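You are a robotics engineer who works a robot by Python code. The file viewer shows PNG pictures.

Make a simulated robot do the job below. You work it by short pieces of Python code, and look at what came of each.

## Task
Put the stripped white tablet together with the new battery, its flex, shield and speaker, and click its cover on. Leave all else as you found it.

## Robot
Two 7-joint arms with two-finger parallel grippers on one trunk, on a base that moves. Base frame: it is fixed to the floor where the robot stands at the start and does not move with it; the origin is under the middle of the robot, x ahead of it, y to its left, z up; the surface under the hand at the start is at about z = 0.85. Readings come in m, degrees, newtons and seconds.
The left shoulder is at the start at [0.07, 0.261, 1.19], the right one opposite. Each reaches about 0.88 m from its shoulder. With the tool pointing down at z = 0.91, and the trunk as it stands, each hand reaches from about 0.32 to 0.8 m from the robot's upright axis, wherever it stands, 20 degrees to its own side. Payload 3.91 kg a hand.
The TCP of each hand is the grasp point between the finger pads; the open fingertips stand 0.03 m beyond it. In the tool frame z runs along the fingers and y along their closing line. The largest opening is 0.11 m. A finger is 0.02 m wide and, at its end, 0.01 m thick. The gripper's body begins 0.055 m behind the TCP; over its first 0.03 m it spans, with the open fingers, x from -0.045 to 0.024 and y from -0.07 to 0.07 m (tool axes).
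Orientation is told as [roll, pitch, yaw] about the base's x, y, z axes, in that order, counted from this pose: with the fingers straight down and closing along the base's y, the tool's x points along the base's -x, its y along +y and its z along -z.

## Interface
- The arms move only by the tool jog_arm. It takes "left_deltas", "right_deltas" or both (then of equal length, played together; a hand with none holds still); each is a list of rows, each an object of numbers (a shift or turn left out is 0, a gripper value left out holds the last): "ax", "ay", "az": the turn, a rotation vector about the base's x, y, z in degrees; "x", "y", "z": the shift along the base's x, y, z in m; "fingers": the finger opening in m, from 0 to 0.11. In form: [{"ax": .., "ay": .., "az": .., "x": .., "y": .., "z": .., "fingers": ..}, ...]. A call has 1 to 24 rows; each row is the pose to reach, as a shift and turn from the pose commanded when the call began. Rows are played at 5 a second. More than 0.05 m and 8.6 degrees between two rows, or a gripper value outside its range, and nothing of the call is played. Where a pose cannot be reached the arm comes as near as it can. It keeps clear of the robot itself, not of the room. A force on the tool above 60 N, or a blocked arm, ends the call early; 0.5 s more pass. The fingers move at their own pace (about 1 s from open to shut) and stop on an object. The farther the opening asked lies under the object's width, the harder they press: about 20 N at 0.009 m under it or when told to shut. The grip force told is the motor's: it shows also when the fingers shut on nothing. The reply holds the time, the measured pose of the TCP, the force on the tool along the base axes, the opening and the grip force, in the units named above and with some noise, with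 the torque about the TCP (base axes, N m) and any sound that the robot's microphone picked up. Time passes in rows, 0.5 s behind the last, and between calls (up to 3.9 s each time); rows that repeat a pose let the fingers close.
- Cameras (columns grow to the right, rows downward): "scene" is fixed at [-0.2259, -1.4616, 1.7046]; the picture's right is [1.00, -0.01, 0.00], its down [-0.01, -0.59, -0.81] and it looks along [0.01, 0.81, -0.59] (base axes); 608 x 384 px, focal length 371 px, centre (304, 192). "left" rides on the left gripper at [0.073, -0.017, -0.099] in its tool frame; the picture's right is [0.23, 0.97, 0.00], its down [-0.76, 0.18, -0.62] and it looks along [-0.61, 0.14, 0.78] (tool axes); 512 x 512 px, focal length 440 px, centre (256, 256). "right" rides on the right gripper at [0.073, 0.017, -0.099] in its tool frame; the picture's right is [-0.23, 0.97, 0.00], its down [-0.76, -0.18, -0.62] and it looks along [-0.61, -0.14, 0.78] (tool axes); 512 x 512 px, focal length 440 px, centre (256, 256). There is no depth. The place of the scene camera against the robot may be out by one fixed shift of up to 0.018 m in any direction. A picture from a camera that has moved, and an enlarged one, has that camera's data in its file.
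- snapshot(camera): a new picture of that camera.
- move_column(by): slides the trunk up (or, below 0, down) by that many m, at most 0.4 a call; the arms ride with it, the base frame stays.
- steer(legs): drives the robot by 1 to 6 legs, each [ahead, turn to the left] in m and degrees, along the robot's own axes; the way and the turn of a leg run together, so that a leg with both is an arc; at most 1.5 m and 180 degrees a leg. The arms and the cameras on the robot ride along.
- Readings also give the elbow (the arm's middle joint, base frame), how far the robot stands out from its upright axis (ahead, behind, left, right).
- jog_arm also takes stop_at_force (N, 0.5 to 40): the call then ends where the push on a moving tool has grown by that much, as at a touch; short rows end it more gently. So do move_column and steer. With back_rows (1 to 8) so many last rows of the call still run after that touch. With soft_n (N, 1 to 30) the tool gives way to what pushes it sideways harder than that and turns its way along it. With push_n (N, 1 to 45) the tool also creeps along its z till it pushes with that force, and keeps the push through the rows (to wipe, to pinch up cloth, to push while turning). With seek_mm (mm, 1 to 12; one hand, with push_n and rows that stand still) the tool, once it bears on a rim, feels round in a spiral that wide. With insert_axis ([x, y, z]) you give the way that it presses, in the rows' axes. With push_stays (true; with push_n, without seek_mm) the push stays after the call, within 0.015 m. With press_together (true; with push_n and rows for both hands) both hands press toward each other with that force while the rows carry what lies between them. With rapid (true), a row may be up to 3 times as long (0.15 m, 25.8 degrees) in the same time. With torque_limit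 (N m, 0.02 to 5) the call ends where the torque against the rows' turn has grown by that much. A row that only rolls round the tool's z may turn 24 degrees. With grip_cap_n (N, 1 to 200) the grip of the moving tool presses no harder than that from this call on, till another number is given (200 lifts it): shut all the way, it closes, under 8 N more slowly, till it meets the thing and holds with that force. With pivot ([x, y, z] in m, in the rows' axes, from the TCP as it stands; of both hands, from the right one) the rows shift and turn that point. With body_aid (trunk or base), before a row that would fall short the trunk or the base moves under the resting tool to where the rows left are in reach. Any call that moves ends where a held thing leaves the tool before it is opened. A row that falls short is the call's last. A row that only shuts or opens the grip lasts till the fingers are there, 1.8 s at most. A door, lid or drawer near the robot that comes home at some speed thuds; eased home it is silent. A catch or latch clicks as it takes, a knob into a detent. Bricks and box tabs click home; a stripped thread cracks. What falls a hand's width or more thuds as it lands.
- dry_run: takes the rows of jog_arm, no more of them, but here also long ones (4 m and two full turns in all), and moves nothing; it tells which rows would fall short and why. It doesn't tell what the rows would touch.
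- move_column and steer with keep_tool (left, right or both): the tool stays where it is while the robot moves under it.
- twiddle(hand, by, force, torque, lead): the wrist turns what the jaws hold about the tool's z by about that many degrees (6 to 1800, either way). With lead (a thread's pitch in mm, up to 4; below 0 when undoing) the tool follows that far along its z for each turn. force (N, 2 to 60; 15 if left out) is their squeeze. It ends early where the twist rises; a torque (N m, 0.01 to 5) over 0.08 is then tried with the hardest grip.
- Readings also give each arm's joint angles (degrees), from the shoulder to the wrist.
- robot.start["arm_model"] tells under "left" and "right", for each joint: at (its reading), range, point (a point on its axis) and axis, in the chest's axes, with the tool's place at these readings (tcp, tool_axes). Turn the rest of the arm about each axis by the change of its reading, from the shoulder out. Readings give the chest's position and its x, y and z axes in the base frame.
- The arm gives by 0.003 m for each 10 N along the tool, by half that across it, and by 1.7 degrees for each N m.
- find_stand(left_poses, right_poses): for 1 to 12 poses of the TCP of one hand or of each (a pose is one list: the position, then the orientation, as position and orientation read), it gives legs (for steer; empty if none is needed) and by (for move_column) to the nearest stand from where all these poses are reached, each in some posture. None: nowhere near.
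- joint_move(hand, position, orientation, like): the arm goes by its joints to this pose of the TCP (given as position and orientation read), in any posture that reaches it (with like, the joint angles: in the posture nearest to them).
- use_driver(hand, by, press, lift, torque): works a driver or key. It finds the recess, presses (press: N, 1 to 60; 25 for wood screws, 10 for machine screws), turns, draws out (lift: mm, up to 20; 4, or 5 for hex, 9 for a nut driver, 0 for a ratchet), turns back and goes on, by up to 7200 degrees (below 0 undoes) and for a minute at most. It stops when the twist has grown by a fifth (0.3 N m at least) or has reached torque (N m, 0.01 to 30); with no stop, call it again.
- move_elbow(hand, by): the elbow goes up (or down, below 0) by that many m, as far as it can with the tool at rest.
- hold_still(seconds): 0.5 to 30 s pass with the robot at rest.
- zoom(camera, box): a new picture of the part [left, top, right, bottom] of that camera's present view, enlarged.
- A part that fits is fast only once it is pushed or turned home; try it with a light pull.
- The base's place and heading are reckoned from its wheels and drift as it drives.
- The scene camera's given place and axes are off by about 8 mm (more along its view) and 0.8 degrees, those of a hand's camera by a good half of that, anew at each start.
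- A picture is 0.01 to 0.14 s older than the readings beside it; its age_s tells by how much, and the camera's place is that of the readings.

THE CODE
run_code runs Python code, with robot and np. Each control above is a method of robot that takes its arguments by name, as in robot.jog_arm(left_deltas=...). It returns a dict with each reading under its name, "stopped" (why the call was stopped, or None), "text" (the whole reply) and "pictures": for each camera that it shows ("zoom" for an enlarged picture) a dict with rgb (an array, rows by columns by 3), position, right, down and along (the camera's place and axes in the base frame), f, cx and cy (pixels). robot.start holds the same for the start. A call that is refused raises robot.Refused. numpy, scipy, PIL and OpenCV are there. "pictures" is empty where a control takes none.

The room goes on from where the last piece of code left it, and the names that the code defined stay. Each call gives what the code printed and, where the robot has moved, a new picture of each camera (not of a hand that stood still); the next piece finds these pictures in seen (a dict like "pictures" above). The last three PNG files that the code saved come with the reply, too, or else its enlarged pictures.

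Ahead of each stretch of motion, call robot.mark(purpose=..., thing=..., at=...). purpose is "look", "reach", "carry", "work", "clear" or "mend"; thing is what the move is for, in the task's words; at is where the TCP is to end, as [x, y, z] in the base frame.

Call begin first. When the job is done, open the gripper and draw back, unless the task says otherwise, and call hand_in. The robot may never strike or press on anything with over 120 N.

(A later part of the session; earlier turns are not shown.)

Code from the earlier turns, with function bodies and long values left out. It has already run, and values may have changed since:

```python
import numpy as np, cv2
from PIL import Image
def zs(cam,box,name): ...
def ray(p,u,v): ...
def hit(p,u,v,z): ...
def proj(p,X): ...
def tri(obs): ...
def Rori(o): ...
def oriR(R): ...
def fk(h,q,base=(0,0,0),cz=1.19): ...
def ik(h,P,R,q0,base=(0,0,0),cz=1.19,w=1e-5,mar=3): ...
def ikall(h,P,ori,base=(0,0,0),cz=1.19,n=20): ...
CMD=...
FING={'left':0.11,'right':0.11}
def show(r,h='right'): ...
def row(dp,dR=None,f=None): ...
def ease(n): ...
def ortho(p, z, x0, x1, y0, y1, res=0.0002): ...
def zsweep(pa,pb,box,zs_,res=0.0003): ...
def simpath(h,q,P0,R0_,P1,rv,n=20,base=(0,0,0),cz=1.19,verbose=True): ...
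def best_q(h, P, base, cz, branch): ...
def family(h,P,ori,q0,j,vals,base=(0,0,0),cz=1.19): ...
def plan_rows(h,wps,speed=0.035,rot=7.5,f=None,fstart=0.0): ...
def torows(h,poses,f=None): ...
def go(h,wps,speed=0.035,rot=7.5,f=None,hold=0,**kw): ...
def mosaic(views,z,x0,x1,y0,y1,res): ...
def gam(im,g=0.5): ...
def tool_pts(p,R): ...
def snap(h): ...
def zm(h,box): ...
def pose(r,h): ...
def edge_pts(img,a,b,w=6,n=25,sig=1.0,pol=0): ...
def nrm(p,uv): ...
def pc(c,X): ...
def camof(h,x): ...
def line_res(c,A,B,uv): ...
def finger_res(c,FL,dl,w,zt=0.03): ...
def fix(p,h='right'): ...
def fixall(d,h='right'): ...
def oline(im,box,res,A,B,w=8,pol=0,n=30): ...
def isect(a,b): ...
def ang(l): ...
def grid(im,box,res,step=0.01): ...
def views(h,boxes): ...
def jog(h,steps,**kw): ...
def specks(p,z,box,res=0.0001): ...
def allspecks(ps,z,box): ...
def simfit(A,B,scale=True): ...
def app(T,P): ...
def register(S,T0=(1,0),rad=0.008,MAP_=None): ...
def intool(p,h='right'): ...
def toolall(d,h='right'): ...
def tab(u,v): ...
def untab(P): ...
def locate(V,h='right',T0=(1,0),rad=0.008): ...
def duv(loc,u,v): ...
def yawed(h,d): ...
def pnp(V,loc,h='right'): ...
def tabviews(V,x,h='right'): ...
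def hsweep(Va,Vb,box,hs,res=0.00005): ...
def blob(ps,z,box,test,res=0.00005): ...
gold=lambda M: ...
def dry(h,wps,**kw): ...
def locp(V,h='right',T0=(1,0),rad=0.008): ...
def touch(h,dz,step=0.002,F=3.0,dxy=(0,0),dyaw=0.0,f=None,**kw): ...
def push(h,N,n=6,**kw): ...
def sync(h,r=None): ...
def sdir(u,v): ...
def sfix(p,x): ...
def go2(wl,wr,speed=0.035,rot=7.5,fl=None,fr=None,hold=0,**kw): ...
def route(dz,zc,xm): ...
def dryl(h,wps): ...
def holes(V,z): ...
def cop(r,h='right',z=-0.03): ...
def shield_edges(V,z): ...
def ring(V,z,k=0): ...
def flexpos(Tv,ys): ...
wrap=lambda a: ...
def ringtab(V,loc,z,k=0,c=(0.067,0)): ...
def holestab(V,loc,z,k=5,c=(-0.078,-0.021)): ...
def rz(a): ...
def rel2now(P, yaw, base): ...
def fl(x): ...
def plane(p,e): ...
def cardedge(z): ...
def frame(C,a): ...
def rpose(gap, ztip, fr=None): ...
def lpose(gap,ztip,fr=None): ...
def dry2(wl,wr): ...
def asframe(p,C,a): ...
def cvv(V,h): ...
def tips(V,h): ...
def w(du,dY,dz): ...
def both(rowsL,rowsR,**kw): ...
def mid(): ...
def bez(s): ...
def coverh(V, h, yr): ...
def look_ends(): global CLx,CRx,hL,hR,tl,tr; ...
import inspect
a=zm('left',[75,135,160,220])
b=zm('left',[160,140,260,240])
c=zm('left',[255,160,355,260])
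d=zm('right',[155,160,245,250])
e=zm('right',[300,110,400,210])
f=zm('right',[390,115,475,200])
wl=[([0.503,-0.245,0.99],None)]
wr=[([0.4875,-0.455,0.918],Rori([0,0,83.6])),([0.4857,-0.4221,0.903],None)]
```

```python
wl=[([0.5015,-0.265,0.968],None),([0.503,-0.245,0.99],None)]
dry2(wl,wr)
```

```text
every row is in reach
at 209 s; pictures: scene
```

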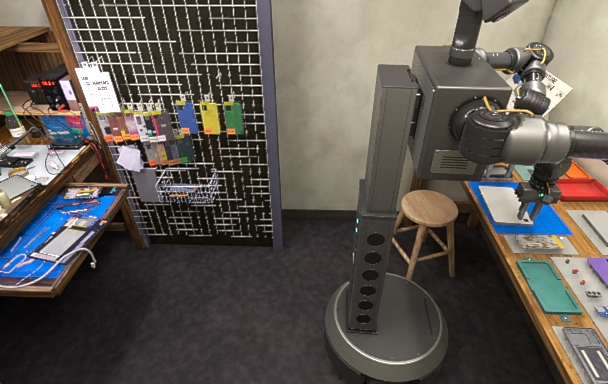

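```python
robot.mark(purpose='reach',thing='cover',at=[0.4857,-0.4221,0.8925])
r=go2(wl,wr,speed=0.025,fl=0.09,fr=0.0)
if not r['stopped']:
    r=touch('right',-0.014,step=0.002,F=3.0)
```

```text
t 210.6 stop None | pos [0.5025, -0.2438, 0.9896] ori [-0.7, -1.3, -96.7] F [-0.6, 0.0, 0.6] T [0.03, 0.01, -0.01] open 0.0905 grip 0.0 q [101.4, 34.2, -116.7, 142.4, -68.5, -9.4, 102.8] elb [0.5758, -0.0349, 1.3417]
    ["left joints allow a turn about the tool's z of: [270.0, -70.0]", "right joints allow a turn about the tool's z of: [50.0, -290.0]", 'stops so far: 1']
t 210.6 stop None | pos [0.4843, -0.4219, 0.9017] ori [-0.1, -0.2, 83.4] F [0.5, -0.6, 0.5] T [0.03, 0.01, -0.02] open 0.0 grip 6.4 q [86.5, -13.3, -112.9, 103.9, -69.2, -8.7, 117.5] elb [0.5564, -0.6264, 1.2534]
    ["left joints allow a turn about the tool's z of: [270.0, -70.0]", "right joints allow a turn about the tool's z of: [50.0, -290.0]", 'stops so far: 1']
[0.499, 0.284, 0.527, 0.328]
t 212.5 stop stopped in row 7 (right hand): the force on the tool changed by as much as was asked; the commanded pose now lies on the row's line, as far along as the tool got | pos [0.4853, -0.4218, 0.893] ori [-0.2, -0.3, 83.4] F [-0.5, 0.3, -0.1] T [0.0, 0.02, 0.03] open 0.0 grip 6.5 q [85.4, -13.3, -113.6, 102.8, -68.8, -9.5, 116.5] elb [0.5567, -0.6282, 1.245]
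    ["right joints allow a turn about the tool's z of: [60.0, -290.0]", 'heard: snap', 'stops so far: 1', "stopped in row 7 (right hand): the force on the tool changed by as much as was asked; the commanded pose now lies on the row's line, as far along as the tool got"]
at 213 s; pictures: scene, right, left
```

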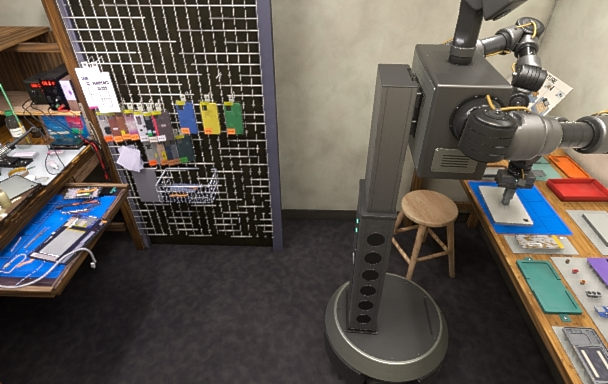

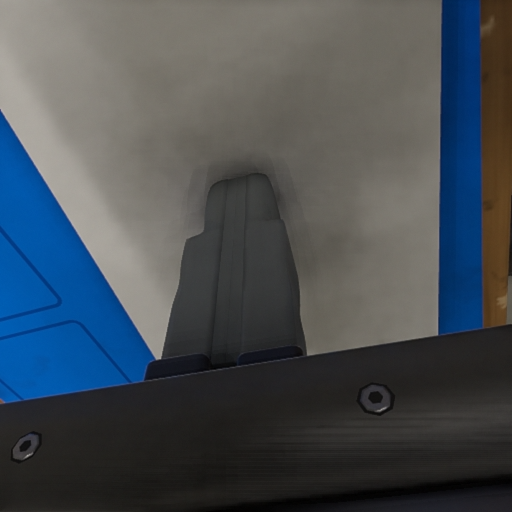

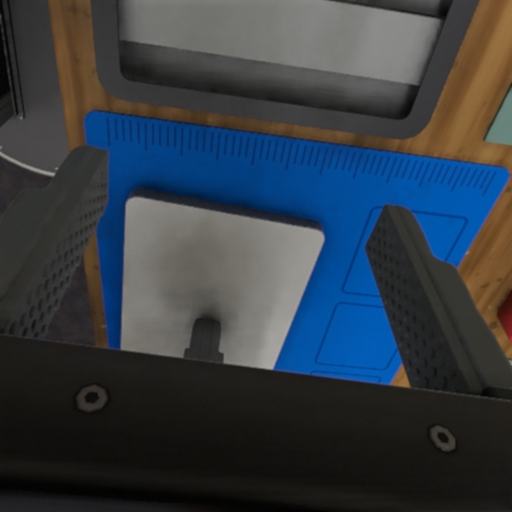

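```python
robot.mark(purpose='work',thing='cover',at=[0.4857,-0.4221,0.8925])
r=push('right',20,n=8)
a=zm('left',[110,175,210,275]);b=zm('left',[240,195,340,295])
Image.fromarray(gam(np.hstack([a['rgb'],b['rgb']]),0.6)).save('z0.png')
zs('scene',[475,178,555,230],'z2.png');
```

```text
t 214.3 stop None | pos [0.4852, -0.4218, 0.8927] ori [-0.3, -0.2, 83.3] F [0.3, -2.4, 19.4] T [-0.07, 0.02, -0.01] open 0.0 grip 6.4 q [85.3, -13.3, -113.7, 102.6, -68.8, -9.6, 116.3] elb [0.5526, -0.628, 1.2487]
    ["right joints allow a turn about the tool's z of: [60.0, -290.0]", 'stops so far: 1']
at 214 s; pictures: scene, z0.png, z2.png
```

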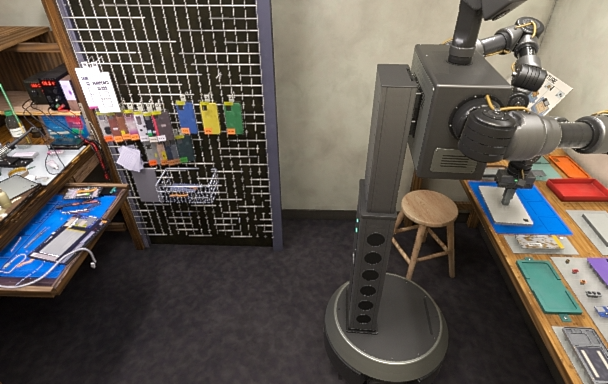

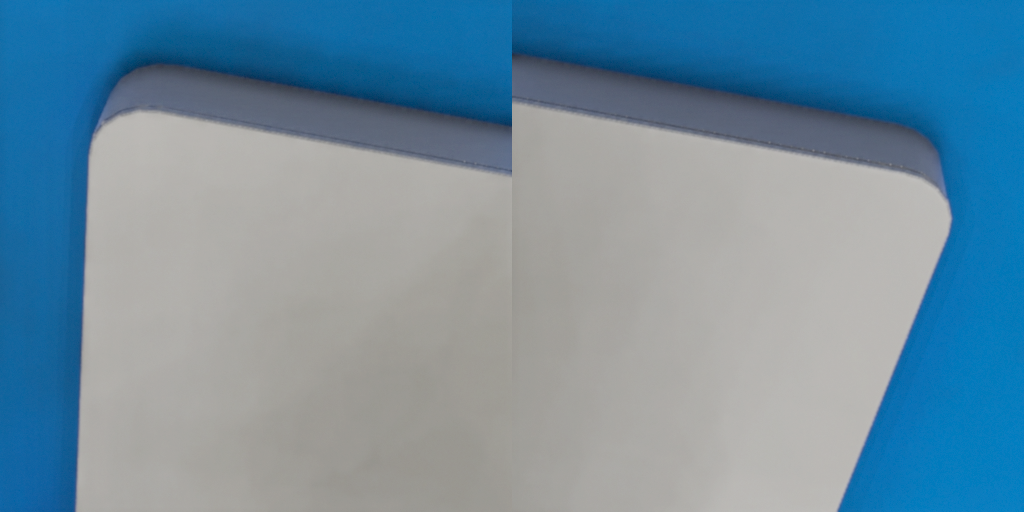

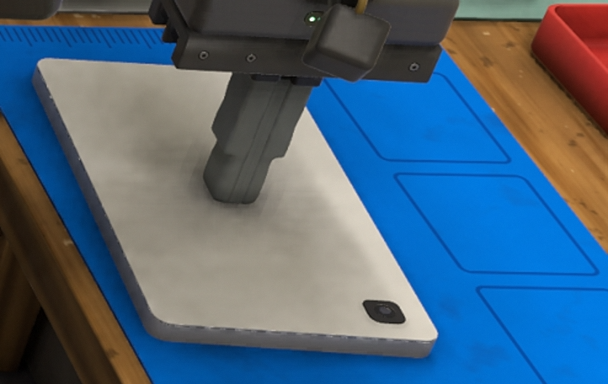

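```python
robot.mark(purpose='clear',thing='cover',at=[0.473,-0.532,0.99])
steps=[((0,0,0.006),0.0),((0,0,0.018),0.0),((0,0,0.036),0.0),(w(-0.015,0,0.058),0.09),(w(-0.042,0,0.078),0.09),(w(-0.072,0,0.092),0.09),(w(-0.097,0,0.100),0.09),(w(-0.110,0,0.103),0.09)]
r=jog('right',steps)
```

```text
t 216.6 stop None | pos [0.4714, -0.5304, 0.9895] ori [0.3, -0.1, 83.2] F [0.0, 0.4, -0.7] T [-0.02, 0.03, -0.01] open 0.0902 grip 0.1 q [95.2, 2.0, -111.8, 126.6, -69.3, -8.3, 123.3] elb [0.5632, -0.7286, 1.3398]
    ["right joints allow a turn about the tool's z of: [50.0, -290.0]", 'stops so far: 1']
at 217 s; pictures: scene, right
```

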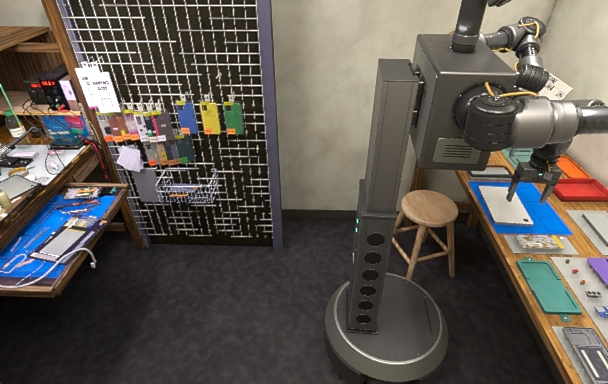

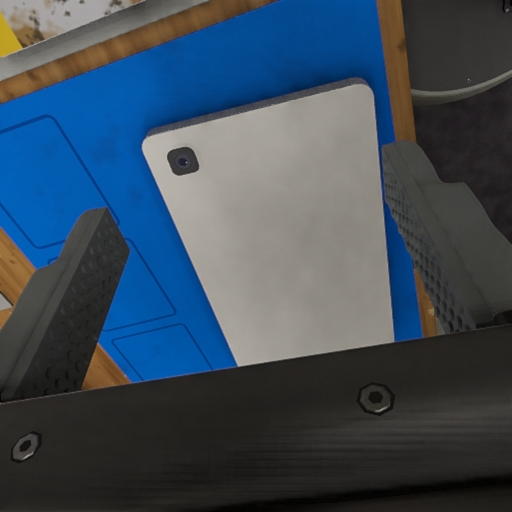

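```python
a=zm('left',[110,175,200,265]);b=zm('left',[250,195,340,285])
c=zm('right',[130,100,220,190]);d=zm('right',[300,60,390,150])
Image.fromarray(gam(np.vstack([np.hstack([a['rgb'],b['rgb']]),np.hstack([c['rgb'],d['rgb']])]),0.6)).save('z0.png')
p=robot.zoom(camera='scene',box=[475,178,555,230])['pictures']['zoom']
q=robot.zoom(camera='scene',box=[430,140,608,384])['pictures']['zoom']
Image.fromarray(p['rgb']).save('z1.png')
s0=robot.start['pictures']['scene']['rgb'];s1=snap('scene')['rgb']
crop=lambda im:cv2.resize(im[120:384,380:608],None,fx=3,fy=3,interpolation=cv2.INTER_CUBIC)
Image.fromarray(np.hstack([crop(s0),crop(s1)])).save('z2.png')
```

```text
at 217 s; pictures: z0.png, z1.png, z2.png
```

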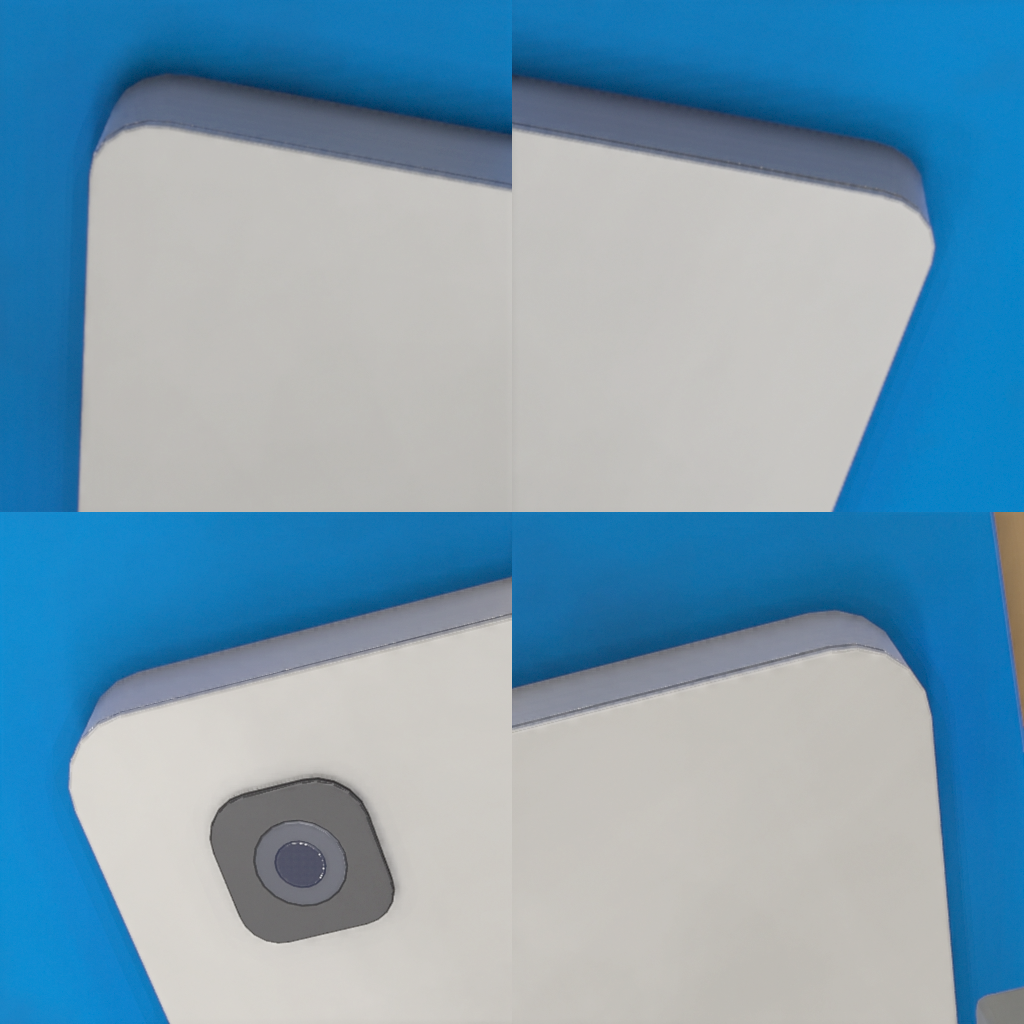

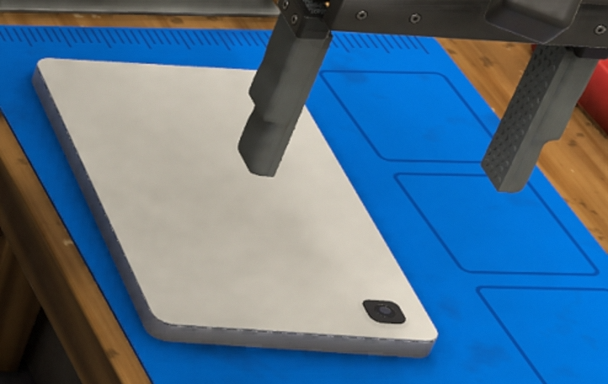

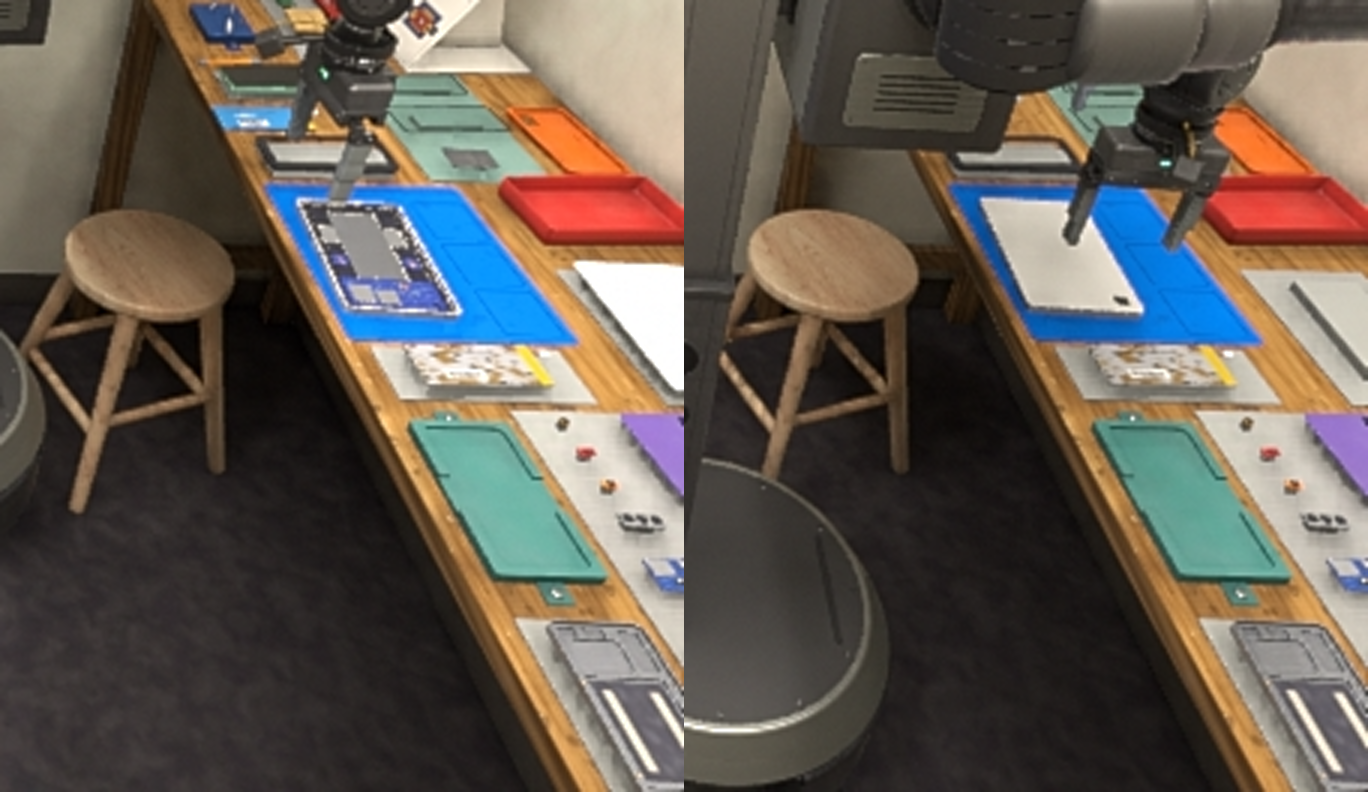

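Request:
hand_in()

```text
Handed in.
```

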